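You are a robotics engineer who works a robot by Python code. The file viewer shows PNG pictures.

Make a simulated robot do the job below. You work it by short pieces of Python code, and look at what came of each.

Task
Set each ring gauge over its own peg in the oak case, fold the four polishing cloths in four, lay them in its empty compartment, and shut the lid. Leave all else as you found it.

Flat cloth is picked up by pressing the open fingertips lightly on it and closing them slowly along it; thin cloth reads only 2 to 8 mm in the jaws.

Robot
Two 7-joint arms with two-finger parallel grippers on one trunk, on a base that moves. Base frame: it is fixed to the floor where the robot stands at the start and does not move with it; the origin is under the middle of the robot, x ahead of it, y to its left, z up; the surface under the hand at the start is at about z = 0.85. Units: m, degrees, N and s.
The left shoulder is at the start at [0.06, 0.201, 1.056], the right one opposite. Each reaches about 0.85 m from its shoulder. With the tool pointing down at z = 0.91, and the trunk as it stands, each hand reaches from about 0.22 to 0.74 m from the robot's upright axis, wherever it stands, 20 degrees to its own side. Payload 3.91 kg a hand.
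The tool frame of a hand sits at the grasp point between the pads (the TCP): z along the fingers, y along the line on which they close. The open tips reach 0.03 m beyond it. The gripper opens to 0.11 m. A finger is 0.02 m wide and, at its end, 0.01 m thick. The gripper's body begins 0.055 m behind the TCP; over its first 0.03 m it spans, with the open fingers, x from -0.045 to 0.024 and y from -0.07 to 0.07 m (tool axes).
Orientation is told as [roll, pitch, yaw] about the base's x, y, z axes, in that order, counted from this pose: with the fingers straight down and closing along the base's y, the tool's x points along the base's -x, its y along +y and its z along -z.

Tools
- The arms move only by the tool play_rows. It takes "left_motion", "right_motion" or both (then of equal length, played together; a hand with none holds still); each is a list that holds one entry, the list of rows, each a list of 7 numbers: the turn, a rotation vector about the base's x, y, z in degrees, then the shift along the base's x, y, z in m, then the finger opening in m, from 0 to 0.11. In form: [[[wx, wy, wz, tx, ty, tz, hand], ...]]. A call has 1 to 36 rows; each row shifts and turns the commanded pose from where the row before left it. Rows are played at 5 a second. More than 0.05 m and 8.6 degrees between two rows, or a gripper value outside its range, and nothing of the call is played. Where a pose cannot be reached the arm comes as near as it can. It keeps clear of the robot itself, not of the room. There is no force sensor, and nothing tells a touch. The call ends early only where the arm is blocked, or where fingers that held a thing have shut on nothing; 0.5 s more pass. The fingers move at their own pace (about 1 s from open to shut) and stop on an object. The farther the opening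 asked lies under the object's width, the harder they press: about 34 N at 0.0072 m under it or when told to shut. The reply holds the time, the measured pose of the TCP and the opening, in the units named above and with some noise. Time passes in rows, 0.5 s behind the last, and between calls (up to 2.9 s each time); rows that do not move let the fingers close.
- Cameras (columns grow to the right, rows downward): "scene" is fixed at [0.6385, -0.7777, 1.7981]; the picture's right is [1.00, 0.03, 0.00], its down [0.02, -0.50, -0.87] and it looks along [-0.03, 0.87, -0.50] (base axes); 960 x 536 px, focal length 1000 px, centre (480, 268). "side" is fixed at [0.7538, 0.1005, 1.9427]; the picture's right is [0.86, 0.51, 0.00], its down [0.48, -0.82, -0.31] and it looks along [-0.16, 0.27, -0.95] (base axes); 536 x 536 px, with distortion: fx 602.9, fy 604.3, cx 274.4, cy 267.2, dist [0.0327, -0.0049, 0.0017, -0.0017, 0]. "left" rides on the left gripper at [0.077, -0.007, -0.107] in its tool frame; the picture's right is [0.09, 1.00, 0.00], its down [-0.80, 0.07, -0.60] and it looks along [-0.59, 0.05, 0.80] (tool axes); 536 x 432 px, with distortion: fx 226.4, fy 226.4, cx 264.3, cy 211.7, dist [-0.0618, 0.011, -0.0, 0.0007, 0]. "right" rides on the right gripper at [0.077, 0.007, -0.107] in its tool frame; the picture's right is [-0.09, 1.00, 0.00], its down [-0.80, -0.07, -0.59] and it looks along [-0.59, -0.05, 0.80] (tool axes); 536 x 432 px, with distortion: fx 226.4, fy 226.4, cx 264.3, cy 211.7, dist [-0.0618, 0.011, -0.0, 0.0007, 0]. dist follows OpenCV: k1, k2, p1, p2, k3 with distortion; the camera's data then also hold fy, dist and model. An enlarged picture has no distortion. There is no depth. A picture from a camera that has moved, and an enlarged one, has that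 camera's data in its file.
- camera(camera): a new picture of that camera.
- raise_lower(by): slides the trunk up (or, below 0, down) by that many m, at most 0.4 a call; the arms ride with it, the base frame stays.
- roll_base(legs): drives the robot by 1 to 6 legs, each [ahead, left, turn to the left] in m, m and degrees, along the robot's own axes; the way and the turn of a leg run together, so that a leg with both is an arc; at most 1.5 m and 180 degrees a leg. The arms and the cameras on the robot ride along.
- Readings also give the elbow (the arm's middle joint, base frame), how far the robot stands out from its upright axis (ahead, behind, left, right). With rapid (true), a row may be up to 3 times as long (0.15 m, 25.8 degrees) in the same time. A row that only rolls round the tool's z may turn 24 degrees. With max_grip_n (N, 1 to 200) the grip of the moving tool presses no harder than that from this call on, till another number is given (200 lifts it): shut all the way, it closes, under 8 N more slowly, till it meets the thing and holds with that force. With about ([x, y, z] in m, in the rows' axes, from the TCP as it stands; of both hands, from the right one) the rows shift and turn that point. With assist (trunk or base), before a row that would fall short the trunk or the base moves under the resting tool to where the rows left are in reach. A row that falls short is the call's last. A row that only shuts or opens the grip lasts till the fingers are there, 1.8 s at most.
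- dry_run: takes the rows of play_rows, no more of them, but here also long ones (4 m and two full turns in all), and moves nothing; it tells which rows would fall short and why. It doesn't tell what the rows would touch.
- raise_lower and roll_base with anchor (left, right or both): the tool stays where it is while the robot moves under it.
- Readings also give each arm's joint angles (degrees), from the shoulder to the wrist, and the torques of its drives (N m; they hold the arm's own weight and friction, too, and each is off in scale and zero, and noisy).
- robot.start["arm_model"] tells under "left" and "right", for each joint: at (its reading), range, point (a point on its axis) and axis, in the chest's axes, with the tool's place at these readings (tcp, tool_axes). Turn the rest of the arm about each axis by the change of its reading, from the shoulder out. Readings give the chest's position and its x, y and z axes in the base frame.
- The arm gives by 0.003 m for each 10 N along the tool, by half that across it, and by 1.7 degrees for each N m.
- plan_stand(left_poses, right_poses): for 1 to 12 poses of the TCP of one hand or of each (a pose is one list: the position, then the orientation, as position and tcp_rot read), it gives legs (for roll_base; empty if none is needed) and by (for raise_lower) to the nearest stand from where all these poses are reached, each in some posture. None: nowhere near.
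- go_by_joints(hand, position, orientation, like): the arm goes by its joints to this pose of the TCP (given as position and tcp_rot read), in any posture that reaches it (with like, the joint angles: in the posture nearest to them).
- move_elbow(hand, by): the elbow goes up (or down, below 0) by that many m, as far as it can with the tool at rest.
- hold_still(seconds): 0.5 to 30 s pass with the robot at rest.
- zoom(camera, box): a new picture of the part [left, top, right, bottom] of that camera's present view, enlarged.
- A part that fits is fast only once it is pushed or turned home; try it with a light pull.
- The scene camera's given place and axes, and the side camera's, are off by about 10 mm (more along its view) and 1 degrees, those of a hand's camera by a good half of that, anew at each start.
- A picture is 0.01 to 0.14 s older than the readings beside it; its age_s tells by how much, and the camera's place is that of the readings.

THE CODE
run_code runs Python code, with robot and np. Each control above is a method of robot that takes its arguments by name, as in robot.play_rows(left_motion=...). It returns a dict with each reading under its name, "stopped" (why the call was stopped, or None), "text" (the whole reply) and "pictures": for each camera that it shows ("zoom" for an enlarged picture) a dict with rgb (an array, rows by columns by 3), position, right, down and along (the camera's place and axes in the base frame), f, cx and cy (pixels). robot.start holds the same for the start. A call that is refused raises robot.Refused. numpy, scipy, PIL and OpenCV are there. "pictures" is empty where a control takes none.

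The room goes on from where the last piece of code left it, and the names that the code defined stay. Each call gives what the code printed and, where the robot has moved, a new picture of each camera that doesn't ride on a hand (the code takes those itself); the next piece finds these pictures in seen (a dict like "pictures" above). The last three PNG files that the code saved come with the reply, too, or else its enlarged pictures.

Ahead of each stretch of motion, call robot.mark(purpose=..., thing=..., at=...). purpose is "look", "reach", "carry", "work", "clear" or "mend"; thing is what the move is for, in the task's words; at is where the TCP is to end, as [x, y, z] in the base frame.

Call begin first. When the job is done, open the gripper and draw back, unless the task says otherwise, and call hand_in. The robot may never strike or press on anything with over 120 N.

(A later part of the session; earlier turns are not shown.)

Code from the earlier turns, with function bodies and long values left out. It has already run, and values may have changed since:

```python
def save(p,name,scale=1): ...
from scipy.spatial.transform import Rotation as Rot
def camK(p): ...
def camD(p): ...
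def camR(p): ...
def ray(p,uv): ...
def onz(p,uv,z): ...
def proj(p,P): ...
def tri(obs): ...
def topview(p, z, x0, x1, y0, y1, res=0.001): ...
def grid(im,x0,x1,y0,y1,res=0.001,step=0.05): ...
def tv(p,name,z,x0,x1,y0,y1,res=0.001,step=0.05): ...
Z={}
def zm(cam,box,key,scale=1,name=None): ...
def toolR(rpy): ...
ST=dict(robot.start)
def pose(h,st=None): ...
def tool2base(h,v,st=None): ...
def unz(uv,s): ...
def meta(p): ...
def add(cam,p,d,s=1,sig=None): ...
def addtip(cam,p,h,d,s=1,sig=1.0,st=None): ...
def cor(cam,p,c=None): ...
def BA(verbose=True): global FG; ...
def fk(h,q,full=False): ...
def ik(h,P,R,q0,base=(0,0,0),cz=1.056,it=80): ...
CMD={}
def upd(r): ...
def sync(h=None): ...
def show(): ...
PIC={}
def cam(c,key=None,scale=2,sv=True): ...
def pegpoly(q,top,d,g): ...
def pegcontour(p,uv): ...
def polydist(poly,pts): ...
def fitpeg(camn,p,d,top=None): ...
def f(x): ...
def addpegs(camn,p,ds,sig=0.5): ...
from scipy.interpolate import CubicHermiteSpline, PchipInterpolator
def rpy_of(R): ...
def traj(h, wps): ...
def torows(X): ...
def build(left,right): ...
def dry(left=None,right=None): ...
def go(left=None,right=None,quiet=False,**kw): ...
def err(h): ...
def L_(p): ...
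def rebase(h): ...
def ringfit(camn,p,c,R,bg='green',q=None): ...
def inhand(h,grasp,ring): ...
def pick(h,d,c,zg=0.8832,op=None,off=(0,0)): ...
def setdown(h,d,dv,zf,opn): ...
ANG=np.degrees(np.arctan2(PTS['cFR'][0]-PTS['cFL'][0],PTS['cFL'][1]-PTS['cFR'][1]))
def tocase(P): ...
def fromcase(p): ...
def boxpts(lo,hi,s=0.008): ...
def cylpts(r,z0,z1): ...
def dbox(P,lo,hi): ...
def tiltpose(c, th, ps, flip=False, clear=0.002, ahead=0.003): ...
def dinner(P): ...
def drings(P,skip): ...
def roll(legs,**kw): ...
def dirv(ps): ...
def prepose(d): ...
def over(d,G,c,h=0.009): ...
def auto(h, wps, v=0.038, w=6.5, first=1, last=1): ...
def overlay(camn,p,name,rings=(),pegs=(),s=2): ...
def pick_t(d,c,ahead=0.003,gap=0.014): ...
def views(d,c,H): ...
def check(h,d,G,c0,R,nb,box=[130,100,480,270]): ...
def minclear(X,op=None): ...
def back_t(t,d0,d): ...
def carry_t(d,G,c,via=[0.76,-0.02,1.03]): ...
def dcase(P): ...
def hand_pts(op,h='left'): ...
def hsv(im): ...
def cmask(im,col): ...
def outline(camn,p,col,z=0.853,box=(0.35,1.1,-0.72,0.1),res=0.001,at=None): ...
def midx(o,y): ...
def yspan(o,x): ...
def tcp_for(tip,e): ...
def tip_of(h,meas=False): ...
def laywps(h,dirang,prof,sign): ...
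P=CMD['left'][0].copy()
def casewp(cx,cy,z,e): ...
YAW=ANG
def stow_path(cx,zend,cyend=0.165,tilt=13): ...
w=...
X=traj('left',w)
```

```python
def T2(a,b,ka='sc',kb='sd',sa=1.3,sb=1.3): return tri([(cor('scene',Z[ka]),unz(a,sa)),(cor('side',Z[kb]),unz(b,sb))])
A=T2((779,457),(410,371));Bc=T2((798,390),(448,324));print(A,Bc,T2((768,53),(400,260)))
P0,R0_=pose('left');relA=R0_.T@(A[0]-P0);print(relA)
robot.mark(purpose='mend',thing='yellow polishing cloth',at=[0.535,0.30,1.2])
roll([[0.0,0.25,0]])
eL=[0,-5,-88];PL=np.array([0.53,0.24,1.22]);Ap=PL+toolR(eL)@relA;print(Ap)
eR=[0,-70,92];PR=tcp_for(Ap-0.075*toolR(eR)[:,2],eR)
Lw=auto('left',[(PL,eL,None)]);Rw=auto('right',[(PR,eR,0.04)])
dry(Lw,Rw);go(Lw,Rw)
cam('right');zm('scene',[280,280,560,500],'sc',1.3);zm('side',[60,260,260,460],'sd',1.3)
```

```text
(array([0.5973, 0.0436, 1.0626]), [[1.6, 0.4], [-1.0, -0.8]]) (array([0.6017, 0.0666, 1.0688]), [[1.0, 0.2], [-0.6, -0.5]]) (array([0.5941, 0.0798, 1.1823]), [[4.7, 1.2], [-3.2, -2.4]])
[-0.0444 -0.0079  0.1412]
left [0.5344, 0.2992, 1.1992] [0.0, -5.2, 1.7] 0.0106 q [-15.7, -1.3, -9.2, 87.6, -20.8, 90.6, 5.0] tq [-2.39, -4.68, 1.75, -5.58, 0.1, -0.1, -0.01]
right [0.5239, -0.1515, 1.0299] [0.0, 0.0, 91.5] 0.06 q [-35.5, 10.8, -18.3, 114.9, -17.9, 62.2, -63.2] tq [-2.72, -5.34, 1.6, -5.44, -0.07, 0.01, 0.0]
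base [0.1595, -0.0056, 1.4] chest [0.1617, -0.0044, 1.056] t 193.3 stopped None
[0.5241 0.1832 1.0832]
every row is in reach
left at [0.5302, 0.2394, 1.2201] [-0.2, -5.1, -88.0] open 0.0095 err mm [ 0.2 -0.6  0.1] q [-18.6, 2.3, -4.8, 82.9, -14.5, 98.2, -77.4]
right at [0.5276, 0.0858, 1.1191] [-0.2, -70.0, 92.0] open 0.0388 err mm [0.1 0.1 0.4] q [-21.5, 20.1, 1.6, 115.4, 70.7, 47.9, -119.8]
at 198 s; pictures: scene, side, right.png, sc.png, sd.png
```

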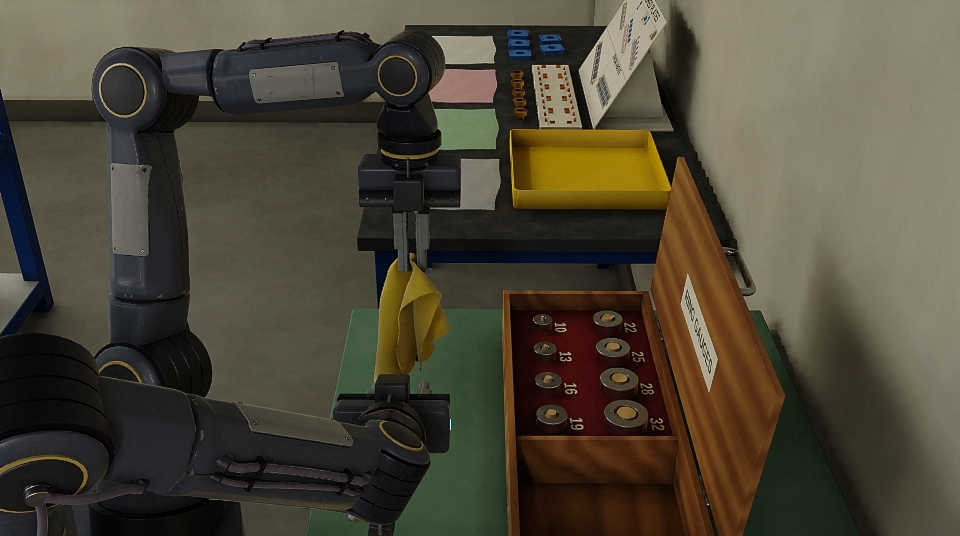

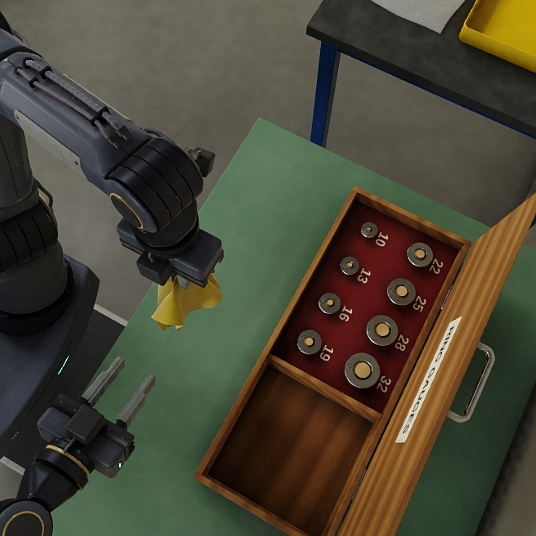

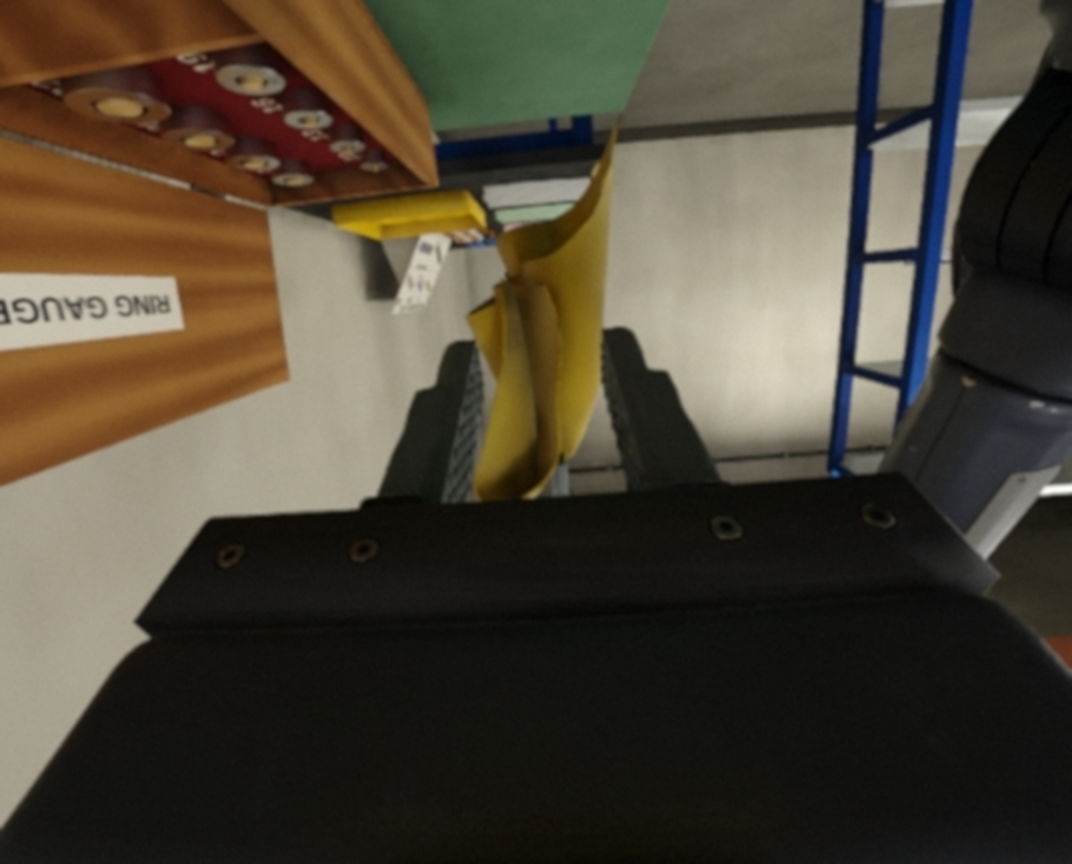

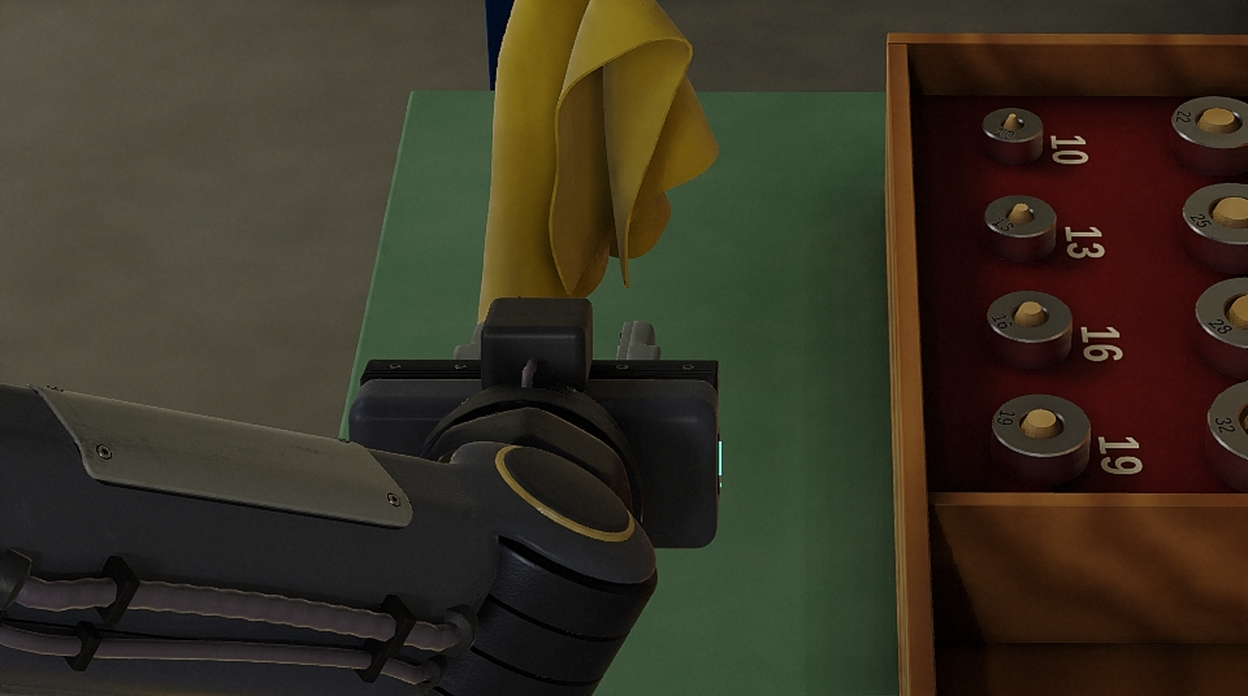

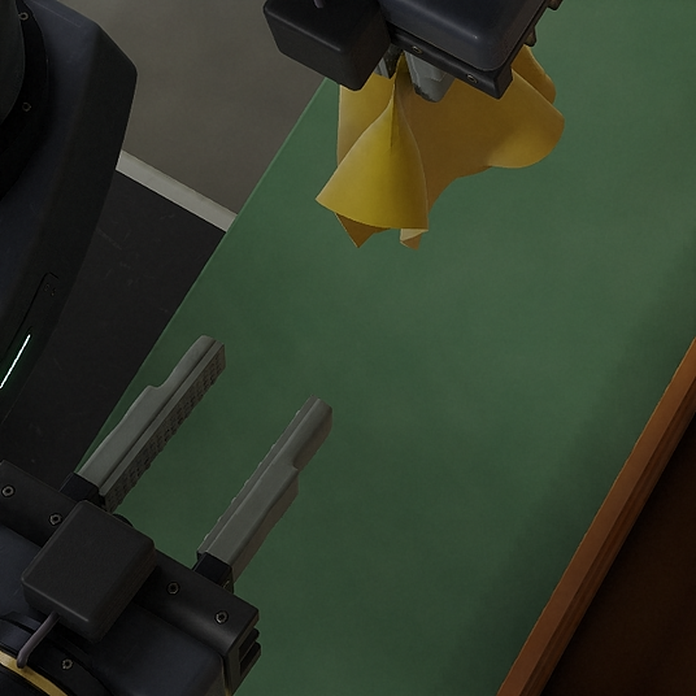

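```python
A=T2((570,295),(359,248));Bc=T2((627,289),(413,249));print(A,Bc)
print('hood',T2((690,47),(428,229)),T2((560,97),(317,200)))
for z in(1.0,1.05,1.1): print(z,onz(cor('side',Z['sd']),unz((338,140),1.3),z))
print(proj(cor('right',PIC['right']),np.array([A[0],Bc[0]]))*2)
C=(A[0]+Bc[0])/2
eR=[0,-93,92];R=toolR(eR);tip=C+[0,0,0.010]+0.019*R[:,2]
Rw=[(5,tcp_for(tip-0.04*R[:,2],eR),eR,0.046),(9,tcp_for(tip,eR),eR,None)]
dry(None,Rw);robot.mark(purpose='mend',thing='yellow polishing cloth',at=L_(Rw[-1][1]));go(None,Rw)
cam('right');zm('scene',[280,280,560,500],'sc',1.3);zm('side',[100,260,240,400],'sd',1.3)
```

```text
(array([0.5208, 0.1781, 1.0854]), [[1.2, 0.4], [-0.9, -0.7]]) (array([0.5399, 0.1895, 1.0806]), [[-0.4, -0.1], [0.3, 0.2]])
hood (array([0.5663, 0.1866, 1.1877]), [[2.5, 0.7], [-2.0, -1.5]]) (array([0.5207, 0.1768, 1.172 ]), [[1.9, 0.6], [-1.5, -1.1]])
1.0 [0.4611 0.224  1.    ]
1.05 [0.4769 0.2171 1.05  ]
1.1 [0.4927 0.2101 1.1   ]
[[547.7844 287.1582]
 [506.5785 280.6686]]
every row is in reach
right at [0.531, 0.1738, 1.0931] [175.4, -87.2, -83.5] open 0.0467 err mm [ 0.3 -0.2  0.6] q [-18.3, 42.3, 11.6, 113.6, 104.9, 56.7, -157.2]
at 202 s; pictures: scene, side, right.png, sc.png, sd.png
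```

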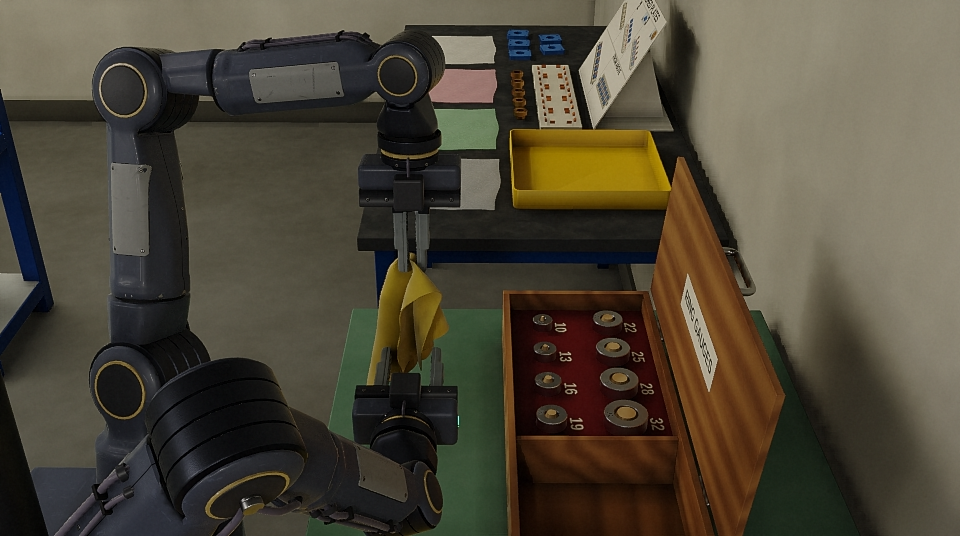

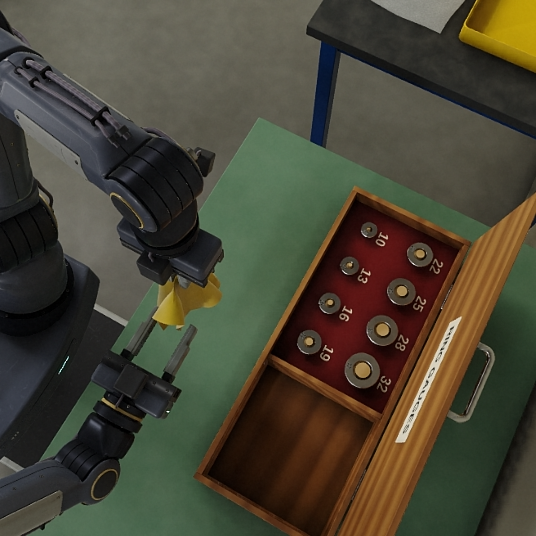

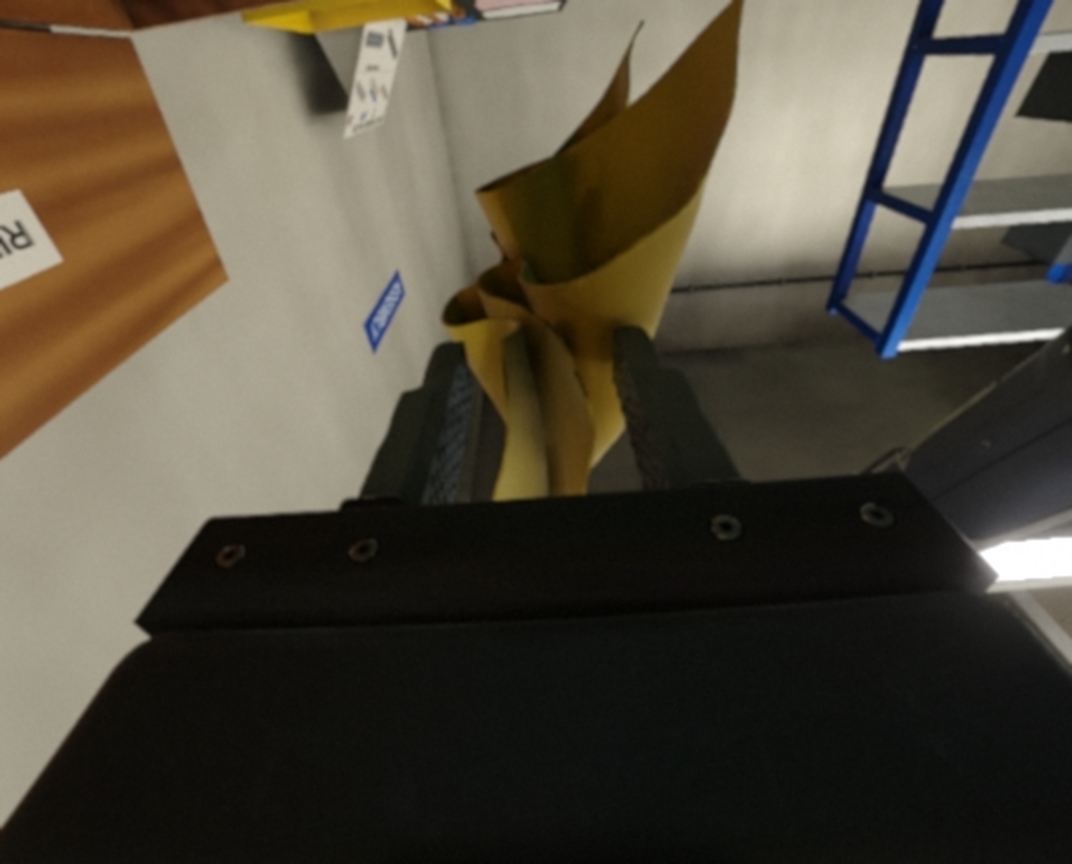

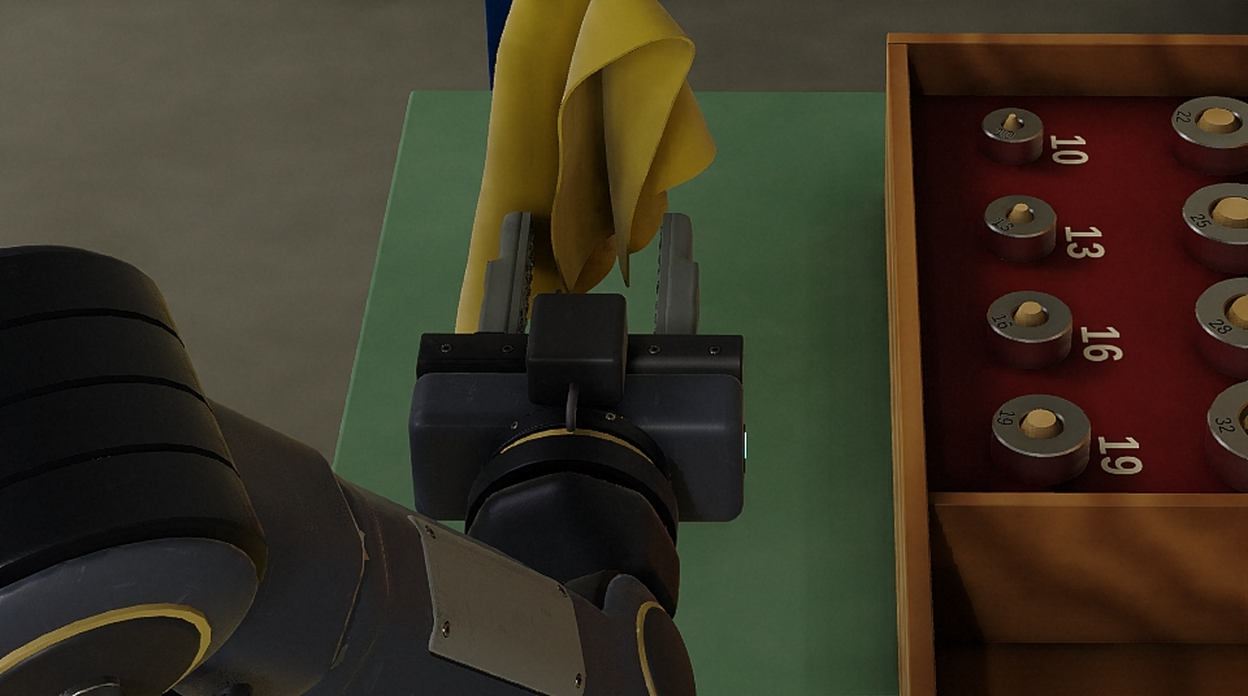

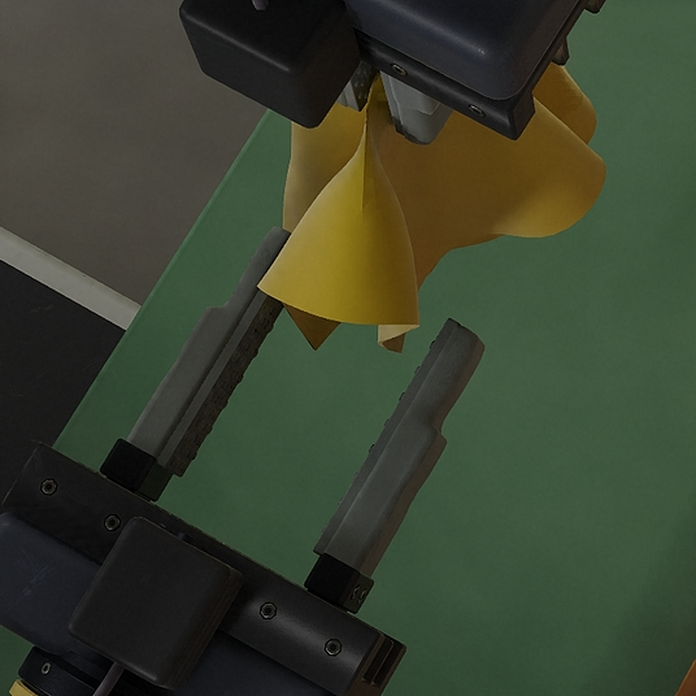

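```python
EUL={'left':np.array([0,-5,-88.]),'right':np.array([0,-93,92.])}
def cur_e(h):
    R=CMD[h][1]
    if np.abs(toolR(EUL[h])-R).max()<1e-6: return EUL[h].copy()
    e=rpy_of(R);c=[e,np.array([e[0]+180,180-e[1],e[2]+180])]
    c=[(x-EUL[h]+180)%360-180+EUL[h] for x in c]
    return min(c,key=lambda x:np.abs(x-EUL[h]).sum())
def traj(h,wps):
    P,R,o=CMD[h];t=[0];V=[np.r_[P,cur_e(h),o]]
    for n,p,e,op in wps:
        v=V[-1].copy()
        if p is not None: v[:3]=p
        if e is not None: v[3:6]=e
        if op is not None: v[6]=op
        t.append(n);V.append(v)
    t=np.array(t,float);V=np.array(V);N=int(round(t[-1]))
    d=PchipInterpolator(t,V).derivative()(t);d[0]*=0.3;d[-1]=0
    X=CubicHermiteSpline(t,V,d)(np.arange(0,N+1));X[:,6]=np.interp(np.arange(0,N+1),t,V[:,6])
    return X
def auto(h,wps,v=0.038,w=6.5,first=1,last=1):
    for k in range(14):
        P,R,o=CMD[h];p0=np.array(P);e0=cur_e(h);t=0;out=[]
        for i,x in enumerate(wps):
            p=p0 if x[0] is None else np.array(x[0],float);e=e0 if x[1] is None else np.array(x[1],float)
            a=np.degrees(np.linalg.norm(Rot.from_matrix(toolR(e)@toolR(e0).T).as_rotvec()))
            n=max(np.linalg.norm(p-p0)/v,a/w)+(first if i==0 else 0)+(last if i==len(wps)-1 else 0)
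            t+=max(n,x[3] if len(x)>3 else 1);out.append([t,p,e,x[2]]);p0,e0=p,e
        s=np.ceil(t-1e-6)/t
        for x in out: x[0]=round(x[0]*s,6)
        a=np.array(torows(traj(h,out)))
        if np.linalg.norm(a[:,3:6],axis=1).max()<0.049 and np.linalg.norm(a[:,:3],axis=1).max()<8.4: return out
        v*=0.94;w*=0.94
    return out
def go(left=None,right=None,quiet=False,**kw):
    X,rows=build(left,right)
    r=upd(robot.play_rows(**{h+'_motion':[rows[h]] for h in rows},**kw))
    for h in X:
        CMD[h]=[X[h][-1,:3].copy(),toolR(X[h][-1,3:6]),X[h][-1,6]];EUL[h]=X[h][-1,3:6].copy()
        if not quiet: print(h,'at',ST[h+'_position'],ST[h+'_tcp_rot'],'open',ST[h+'_opening'],'err mm',np.round(1000*(np.array(ST[h+'_position'])-CMD[h][0]),1),'q',ST[h+'_joint angles'])
    if r['stopped']:
        print('STOPPED',r['stopped'],r['text']);sync()
        raise RuntimeError('stopped')
    return r
P=CMD['right'][0]+[0,0.004,0.001]
robot.mark(purpose='mend',thing='yellow polishing cloth',at=L_(P))
go(None,[(2,P,None,0.034),(6,None,None,0.0),(7,None,None,0.0)])
cam('right');zm('scene',[280,280,560,500],'sc',1.3);zm('side',[100,260,240,400],'sd',1.3)
```

```text
right at [0.5309, 0.1785, 1.0931] [178.3, -86.9, -86.3] open 0.0027 err mm [ 0.2  0.5 -0.4] q [-18.7, 42.9, 11.8, 113.1, 105.5, 56.6, -157.7]
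at 205 s; pictures: scene, side, right.png, sc.png, sd.png
```

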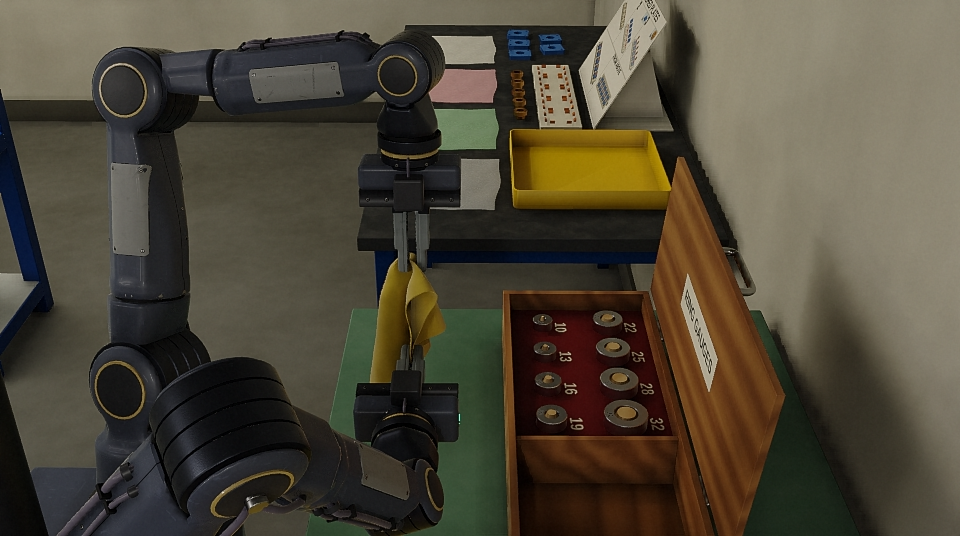

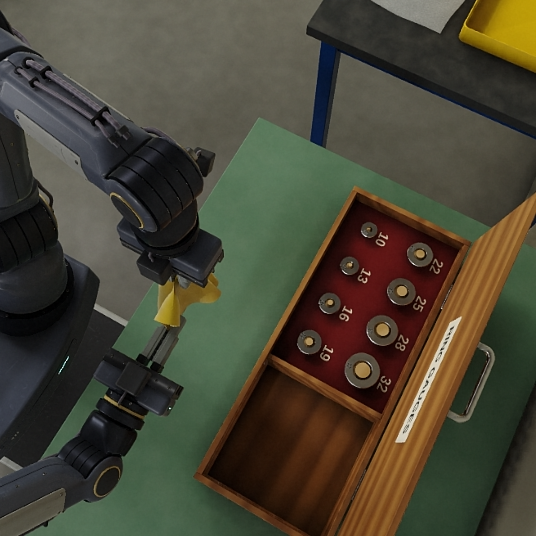

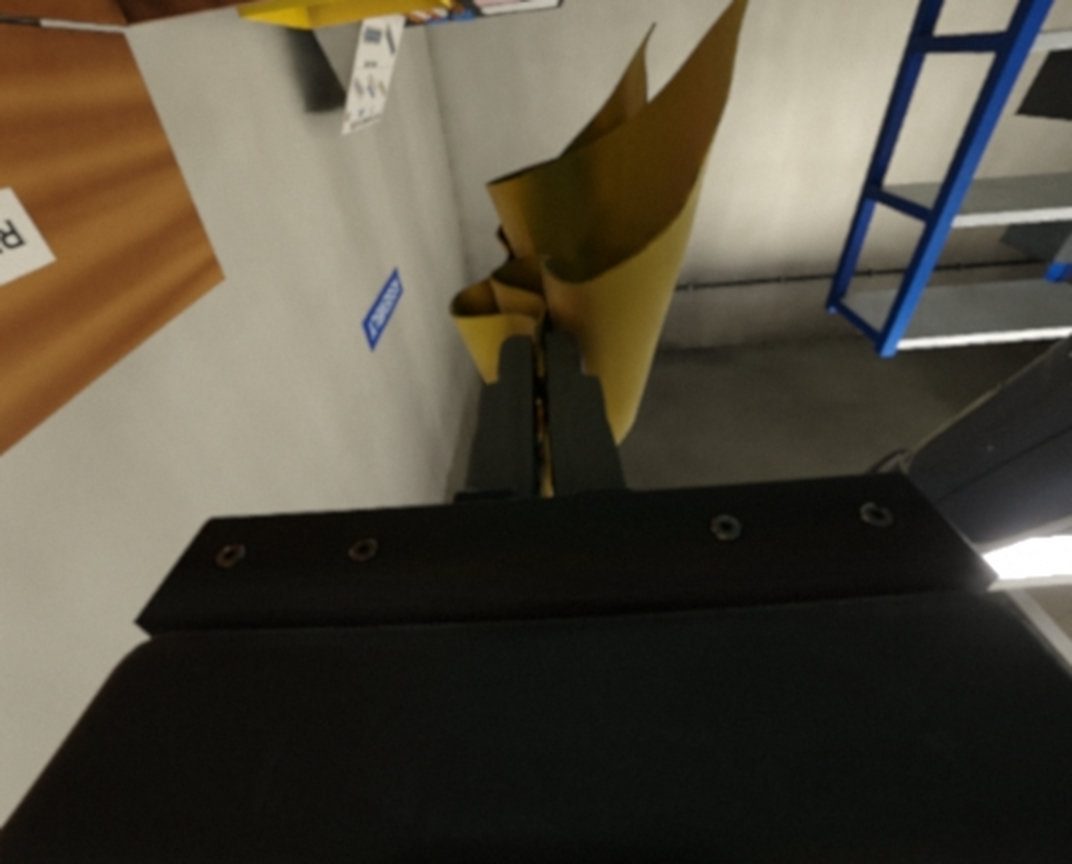

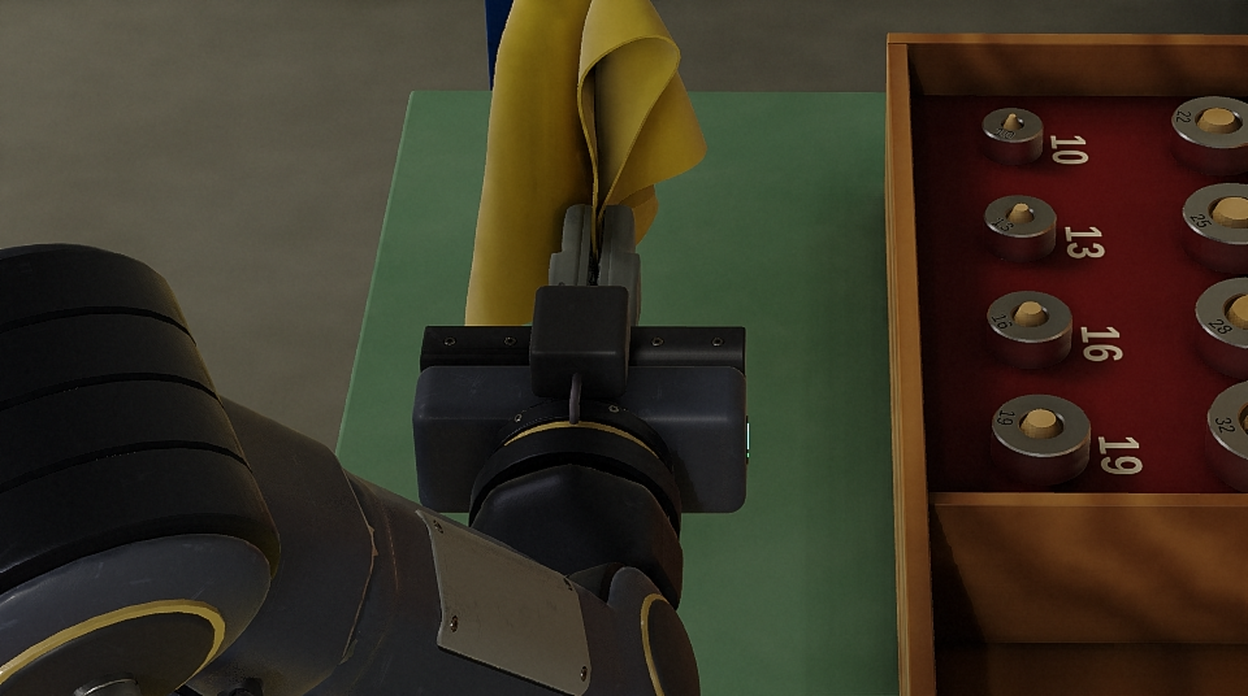

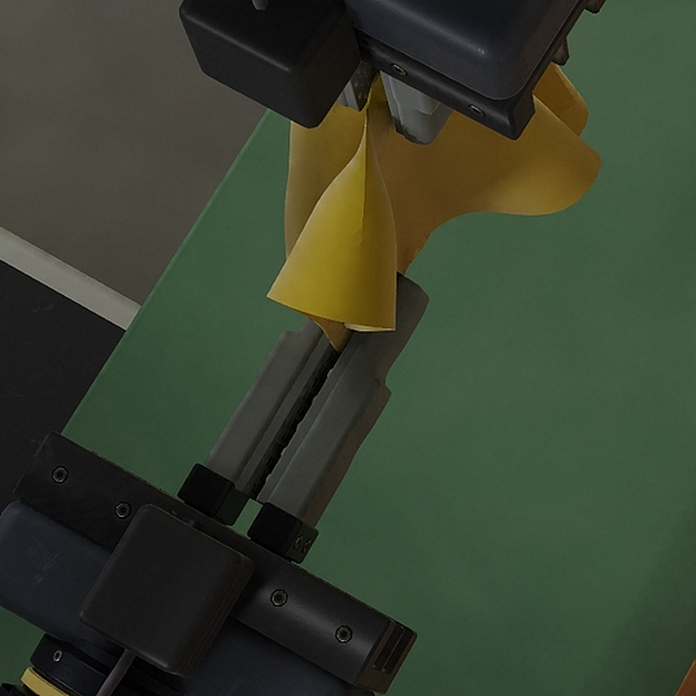

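```python
eR1=[0,-60,92];eR2=[0,-20,92];eL=[0,-25,-88]
Rw=[(6,tcp_for([0.531,0.165,1.14],eR1),eR1,None),(13,tcp_for([0.531,0.135,1.20],eR2),eR2,None)]
Lw=[(8,tcp_for([0.53,0.24,1.185],eL),eL,None),(13,tcp_for([0.53,0.24,1.18],eL),eL,None)]
dry(Lw,Rw);robot.mark(purpose='mend',thing='yellow polishing cloth',at=L_(Rw[-1][1]));go(Lw,Rw)
eL2=[0,-50,-88]
Lw=[(3,None,None,0.06),(10,tcp_for([0.53,0.31,1.16],eL2),eL2,None)]
go(Lw)
cam('left');zm('scene',[280,240,560,536],'sc',1.3);zm('side',[60,240,260,440],'sd',1.3)
```

```text
every row is in reach
left at [0.5291, 0.252, 1.2061] [-0.2, -24.9, -87.8] open 0.0095 err mm [-0.5 -0.2 -0. ] q [-10.3, 0.4, -11.8, 85.4, 4.9, 94.2, -90.5]
right at [0.5316, 0.1251, 1.2272] [0.2, -20.0, 91.8] open 0.0027 err mm [ 0.3 -0.1  0.1] q [-56.8, 30.2, -13.2, 67.1, 6.8, 83.6, -45.6]
left at [0.5291, 0.3325, 1.1783] [0.5, -50.1, -88.3] open 0.0597 err mm [-0.1  0.5 -0.2] q [8.2, 8.9, -25.2, 81.5, 30.0, 105.6, -119.1]
at 215 s; pictures: scene, side, left.png, sc.png, sd.png
```

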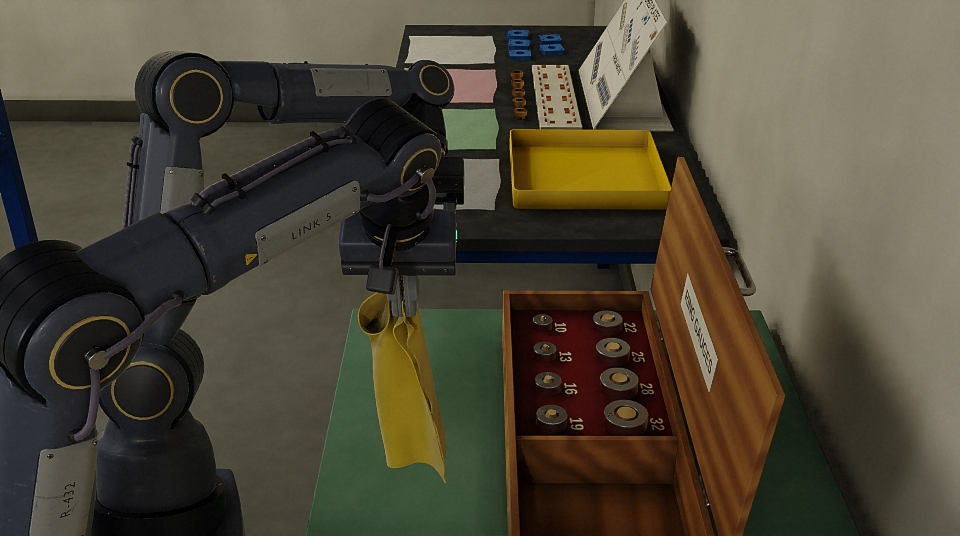

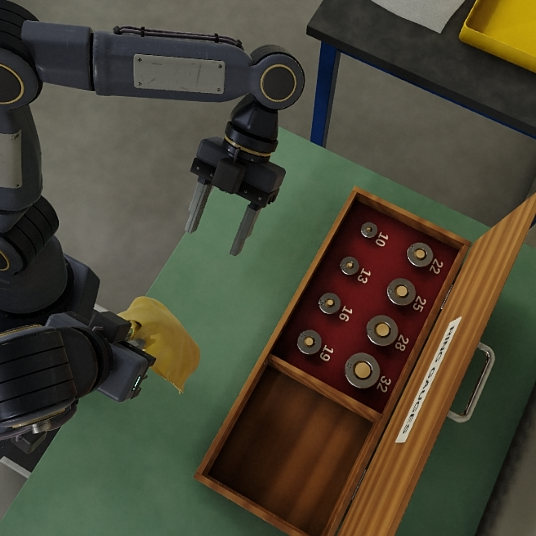

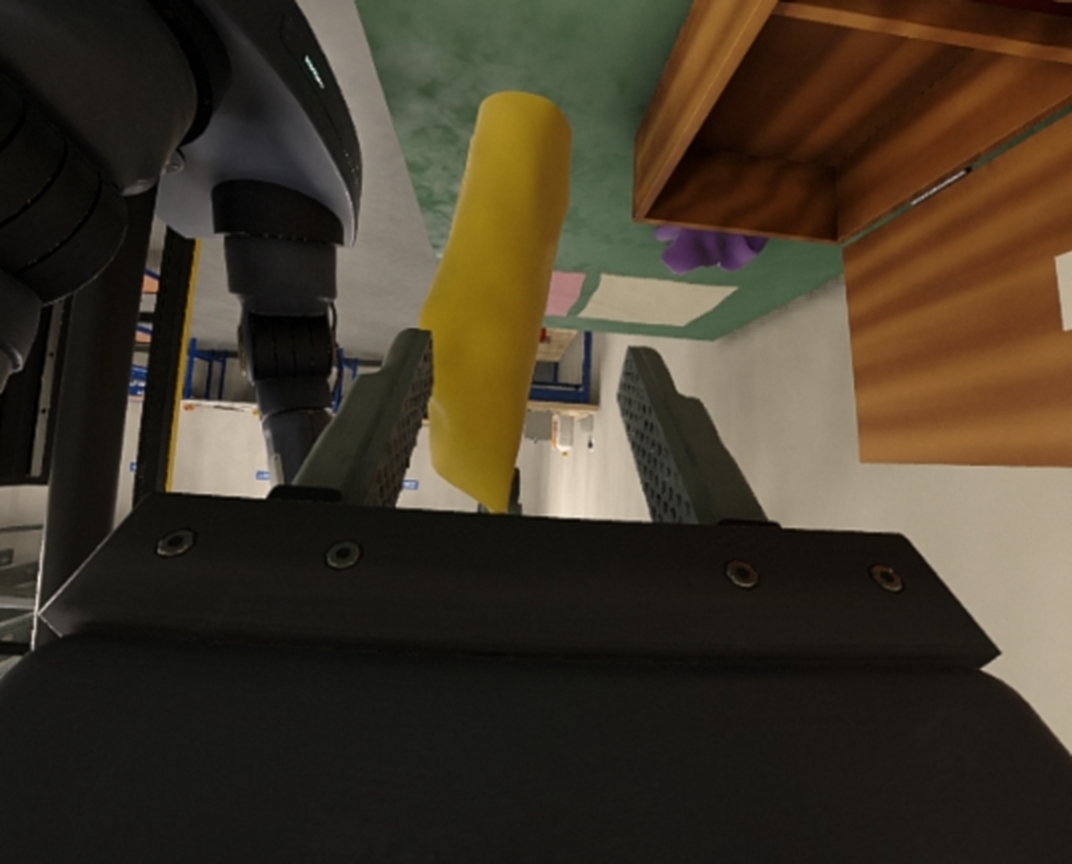

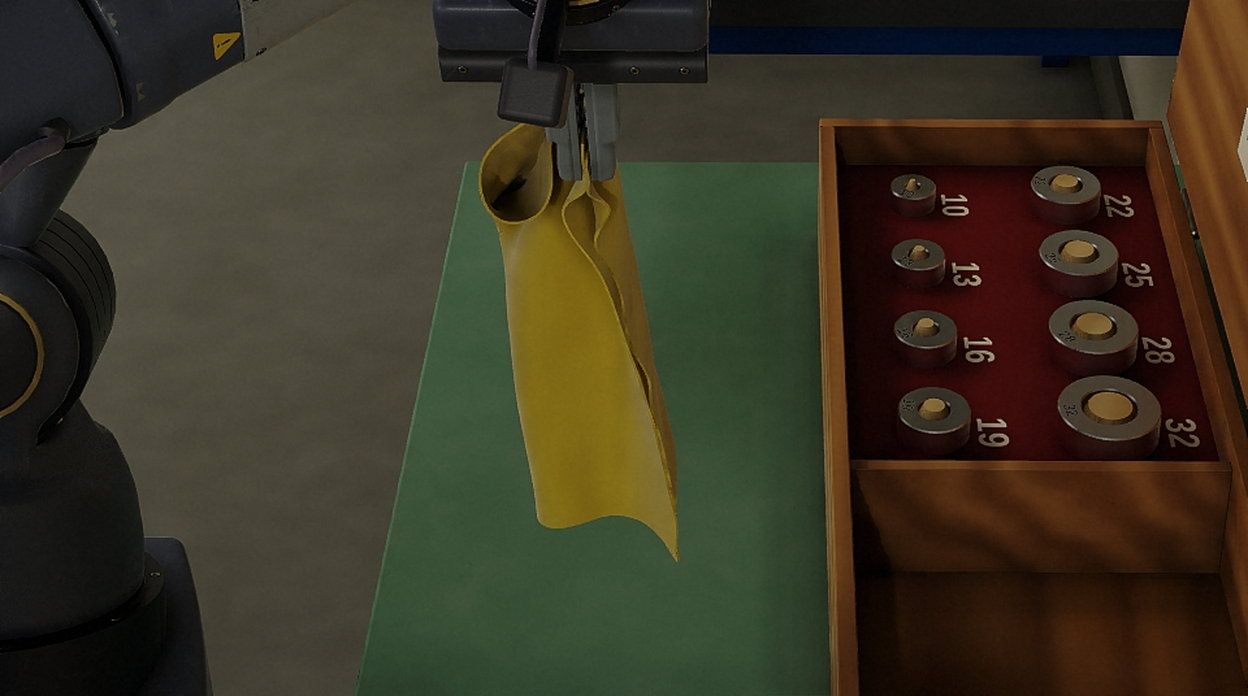

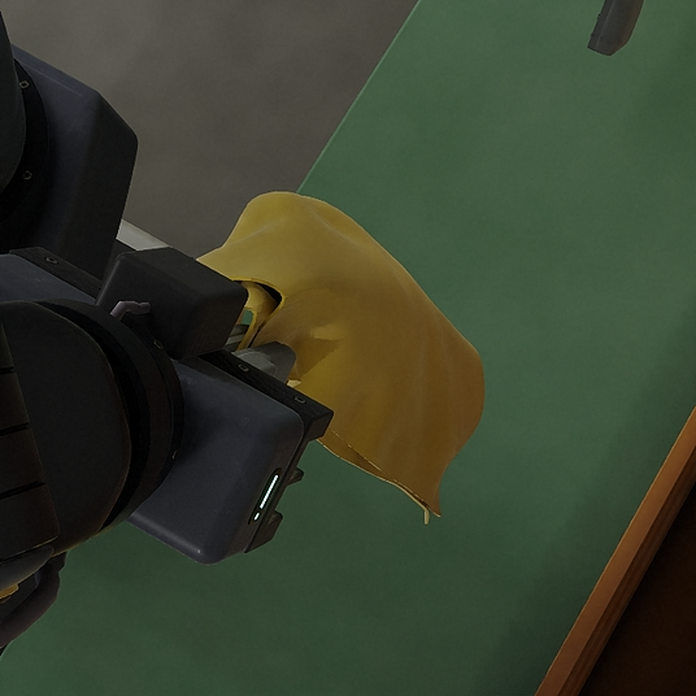

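```python
eR=[0,28,92]
Rw=auto('right',[(tcp_for([0.531,0.05,1.175],eR),eR,None)],w=5)
dry(None,Rw);robot.mark(purpose='mend',thing='yellow polishing cloth',at=L_(Rw[-1][1]));go(None,Rw)
cam('left');zm('scene',[280,280,560,536],'sc',1.3);zm('side',[40,300,260,520],'sd',1.3)
```

```text
every row is in reach
right at [0.5303, 0.0635, 1.2002] [0.0, 28.2, 92.0] open 0.0027 err mm [-0.2 -0.  -0.2] q [-65.5, 45.6, -21.7, 56.5, -18.7, 115.1, -48.3]
at 220 s; pictures: scene, side, left.png, sc.png, sd.png
```

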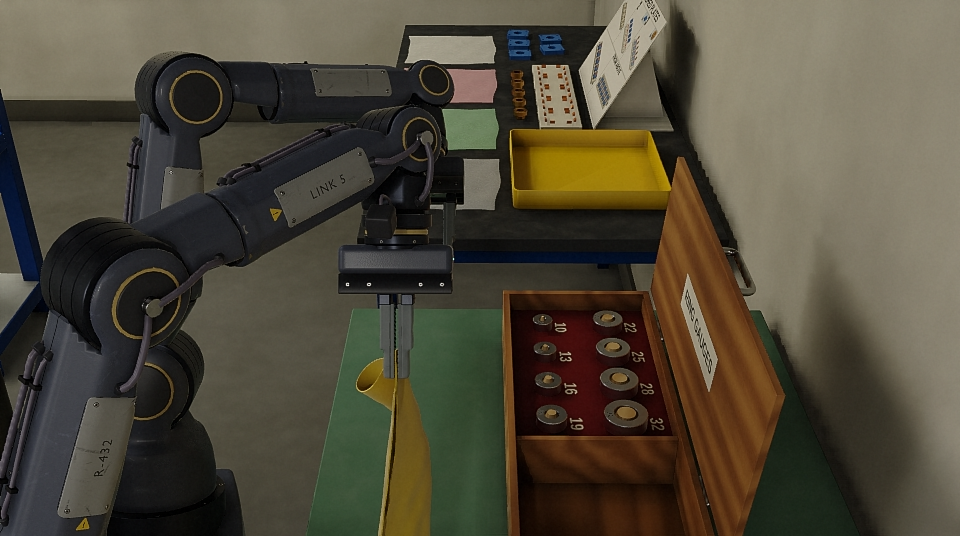

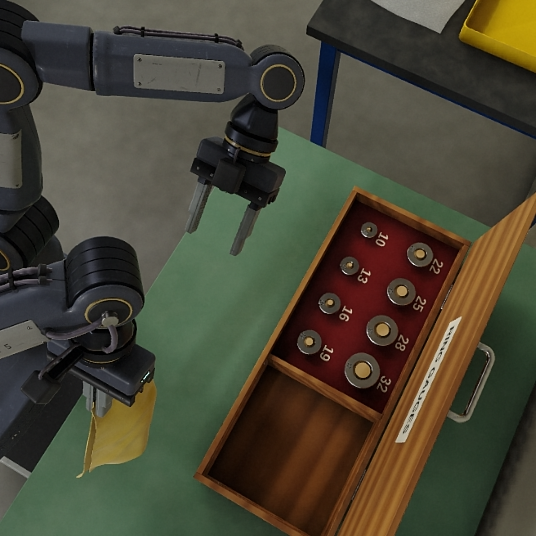

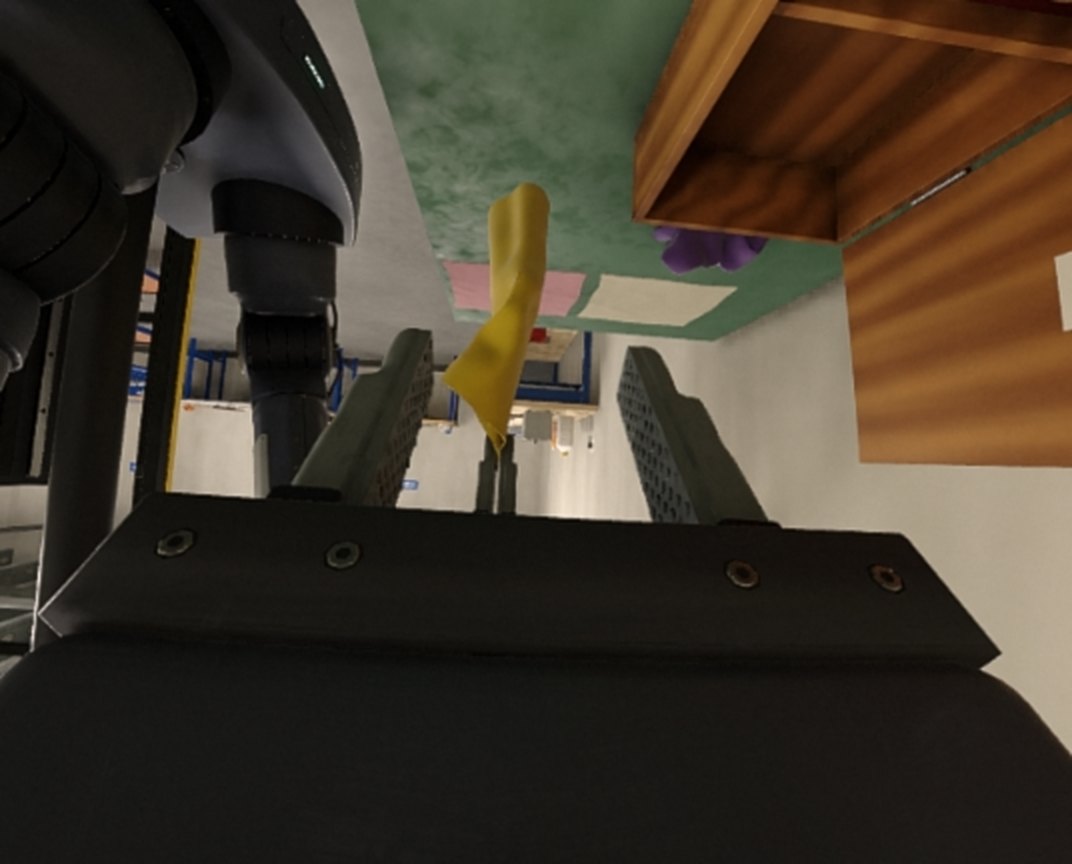

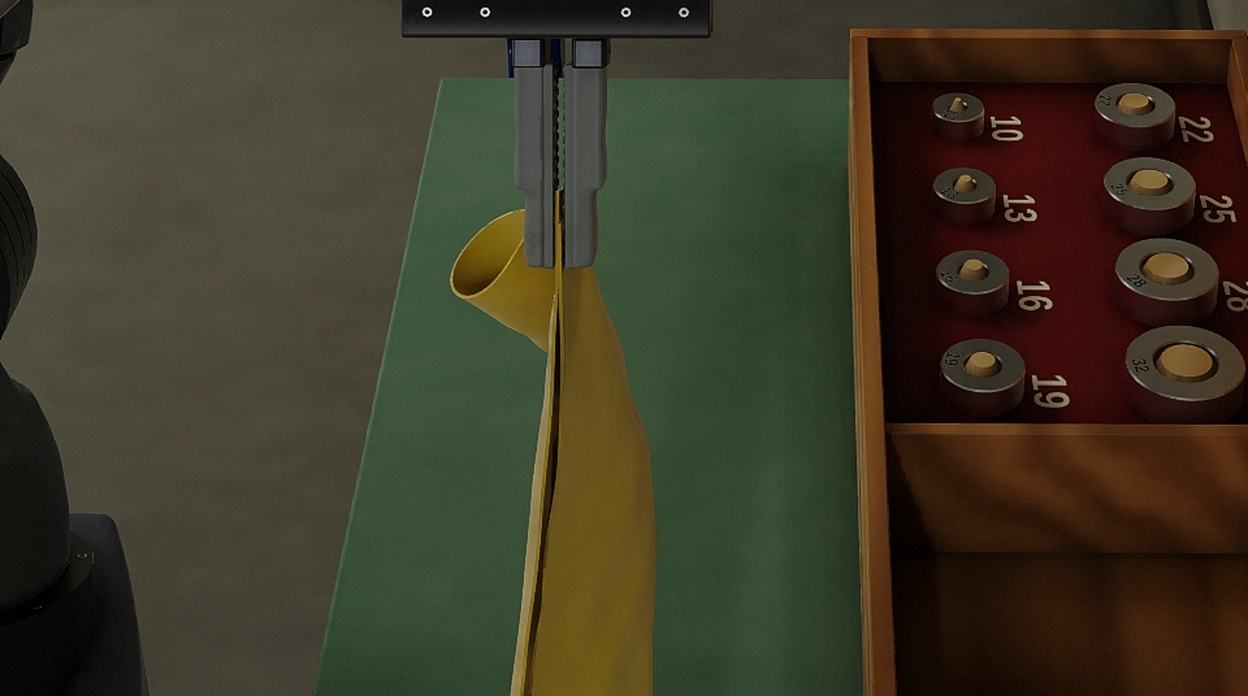

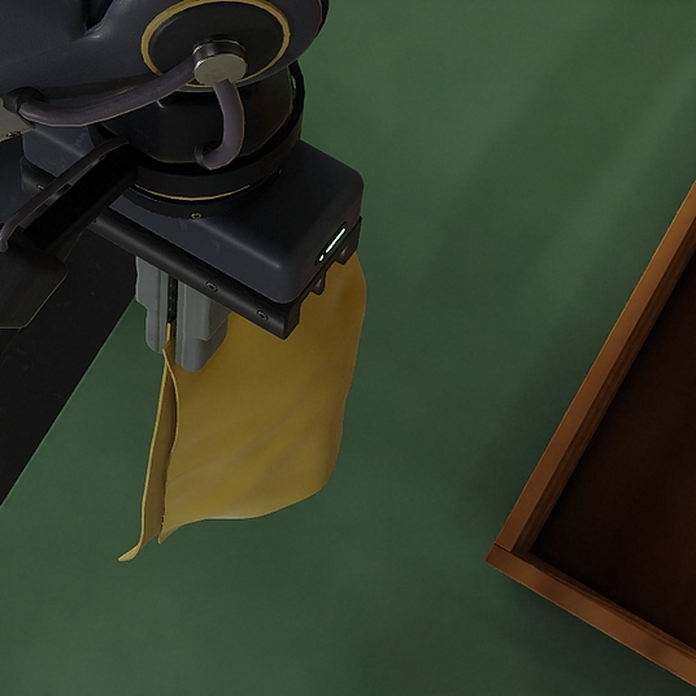

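```python
zm('left',[200,150,290,235],'lz',2)
Sx=cor('scene',Z['sc']);Lx=cor('left',PIC['left'])
E=tri([(Sx,unz((452,285),1.3)),(Lx,unz((443,378),2))]);print(E)
print(tri([(Sx,unz((545,349),1.3)),(Lx,unz((490,318),2))]))
print(tri([(Sx,unz((520,210),1.3)),(Lx,unz((478,410),2))]))
print('bottom',tri([(cor('side',Z['sd']),unz((120,560),1.3)),(Lx,unz((495,205),2))]))
```

```text
(array([0.4806, 0.0949, 1.1305]), [[-0.5, -0.1], [0.2, -0.0]])
(array([0.5139, 0.1141, 1.0846]), [[1.1, 0.1], [-0.4, 0.0]])
(array([0.5085, 0.1099, 1.1559]), [[3.1, 0.6], [-1.1, 0.1]])
bottom (array([ 0.4963, -0.0723,  0.8909]), [[19.2, 7.7], [-5.5, 1.3]])
at 220 s; pictures: lz.png
```

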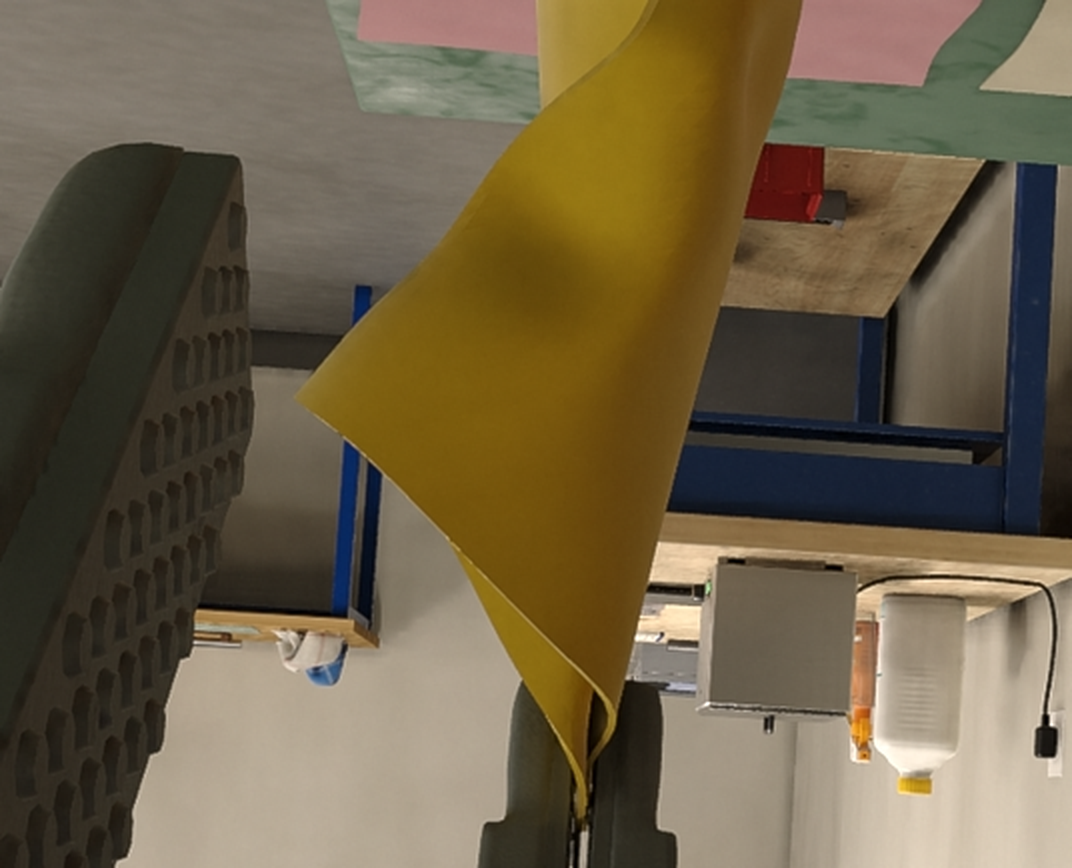

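```python
S=[([0.46,-0.045,1.165],[0,24,70],5),([0.45,-0.085,1.135],[0,24,66],2),([0.535,-0.13,1.04],[4,20,70],5),([0.62,-0.175,0.935],[12,10,81],5),([0.67,-0.2,0.882],[20,3,89],3),([0.688,-0.208,0.866],[25,0,91.5],3)]
Rw=auto('right',[(tcp_for(p,e),e,None,n) for p,e,n in S])
n=Rw[-1][0]
Lw=[(n-6,[0.52,0.12,1.10],[0,-18,-88],0.045),(n,[0.52,0.08,1.08],[0,-15,-88],0.045)]
dry(Lw,Rw);robot.mark(purpose='mend',thing='yellow polishing cloth',at=L_(Rw[-1][1]));go(Lw,Rw)
cam('left');cam('right');
```

```text
every row is in reach
left at [0.519, 0.0799, 1.08] [0.1, -15.1, -87.9] open 0.0445 err mm [-1.  -0.1  0. ] q [-24.5, 9.6, 1.5, 108.9, -5.4, 63.4, -60.9]
right at [0.7006, -0.2077, 0.8923] [24.8, 0.3, 91.4] open 0.0027 err mm [ 0.4 -0.   0.2] q [-9.2, 59.4, -20.4, 61.4, -3.2, 85.0, -89.7]
at 226 s; pictures: scene, side, left.png, right.png
```

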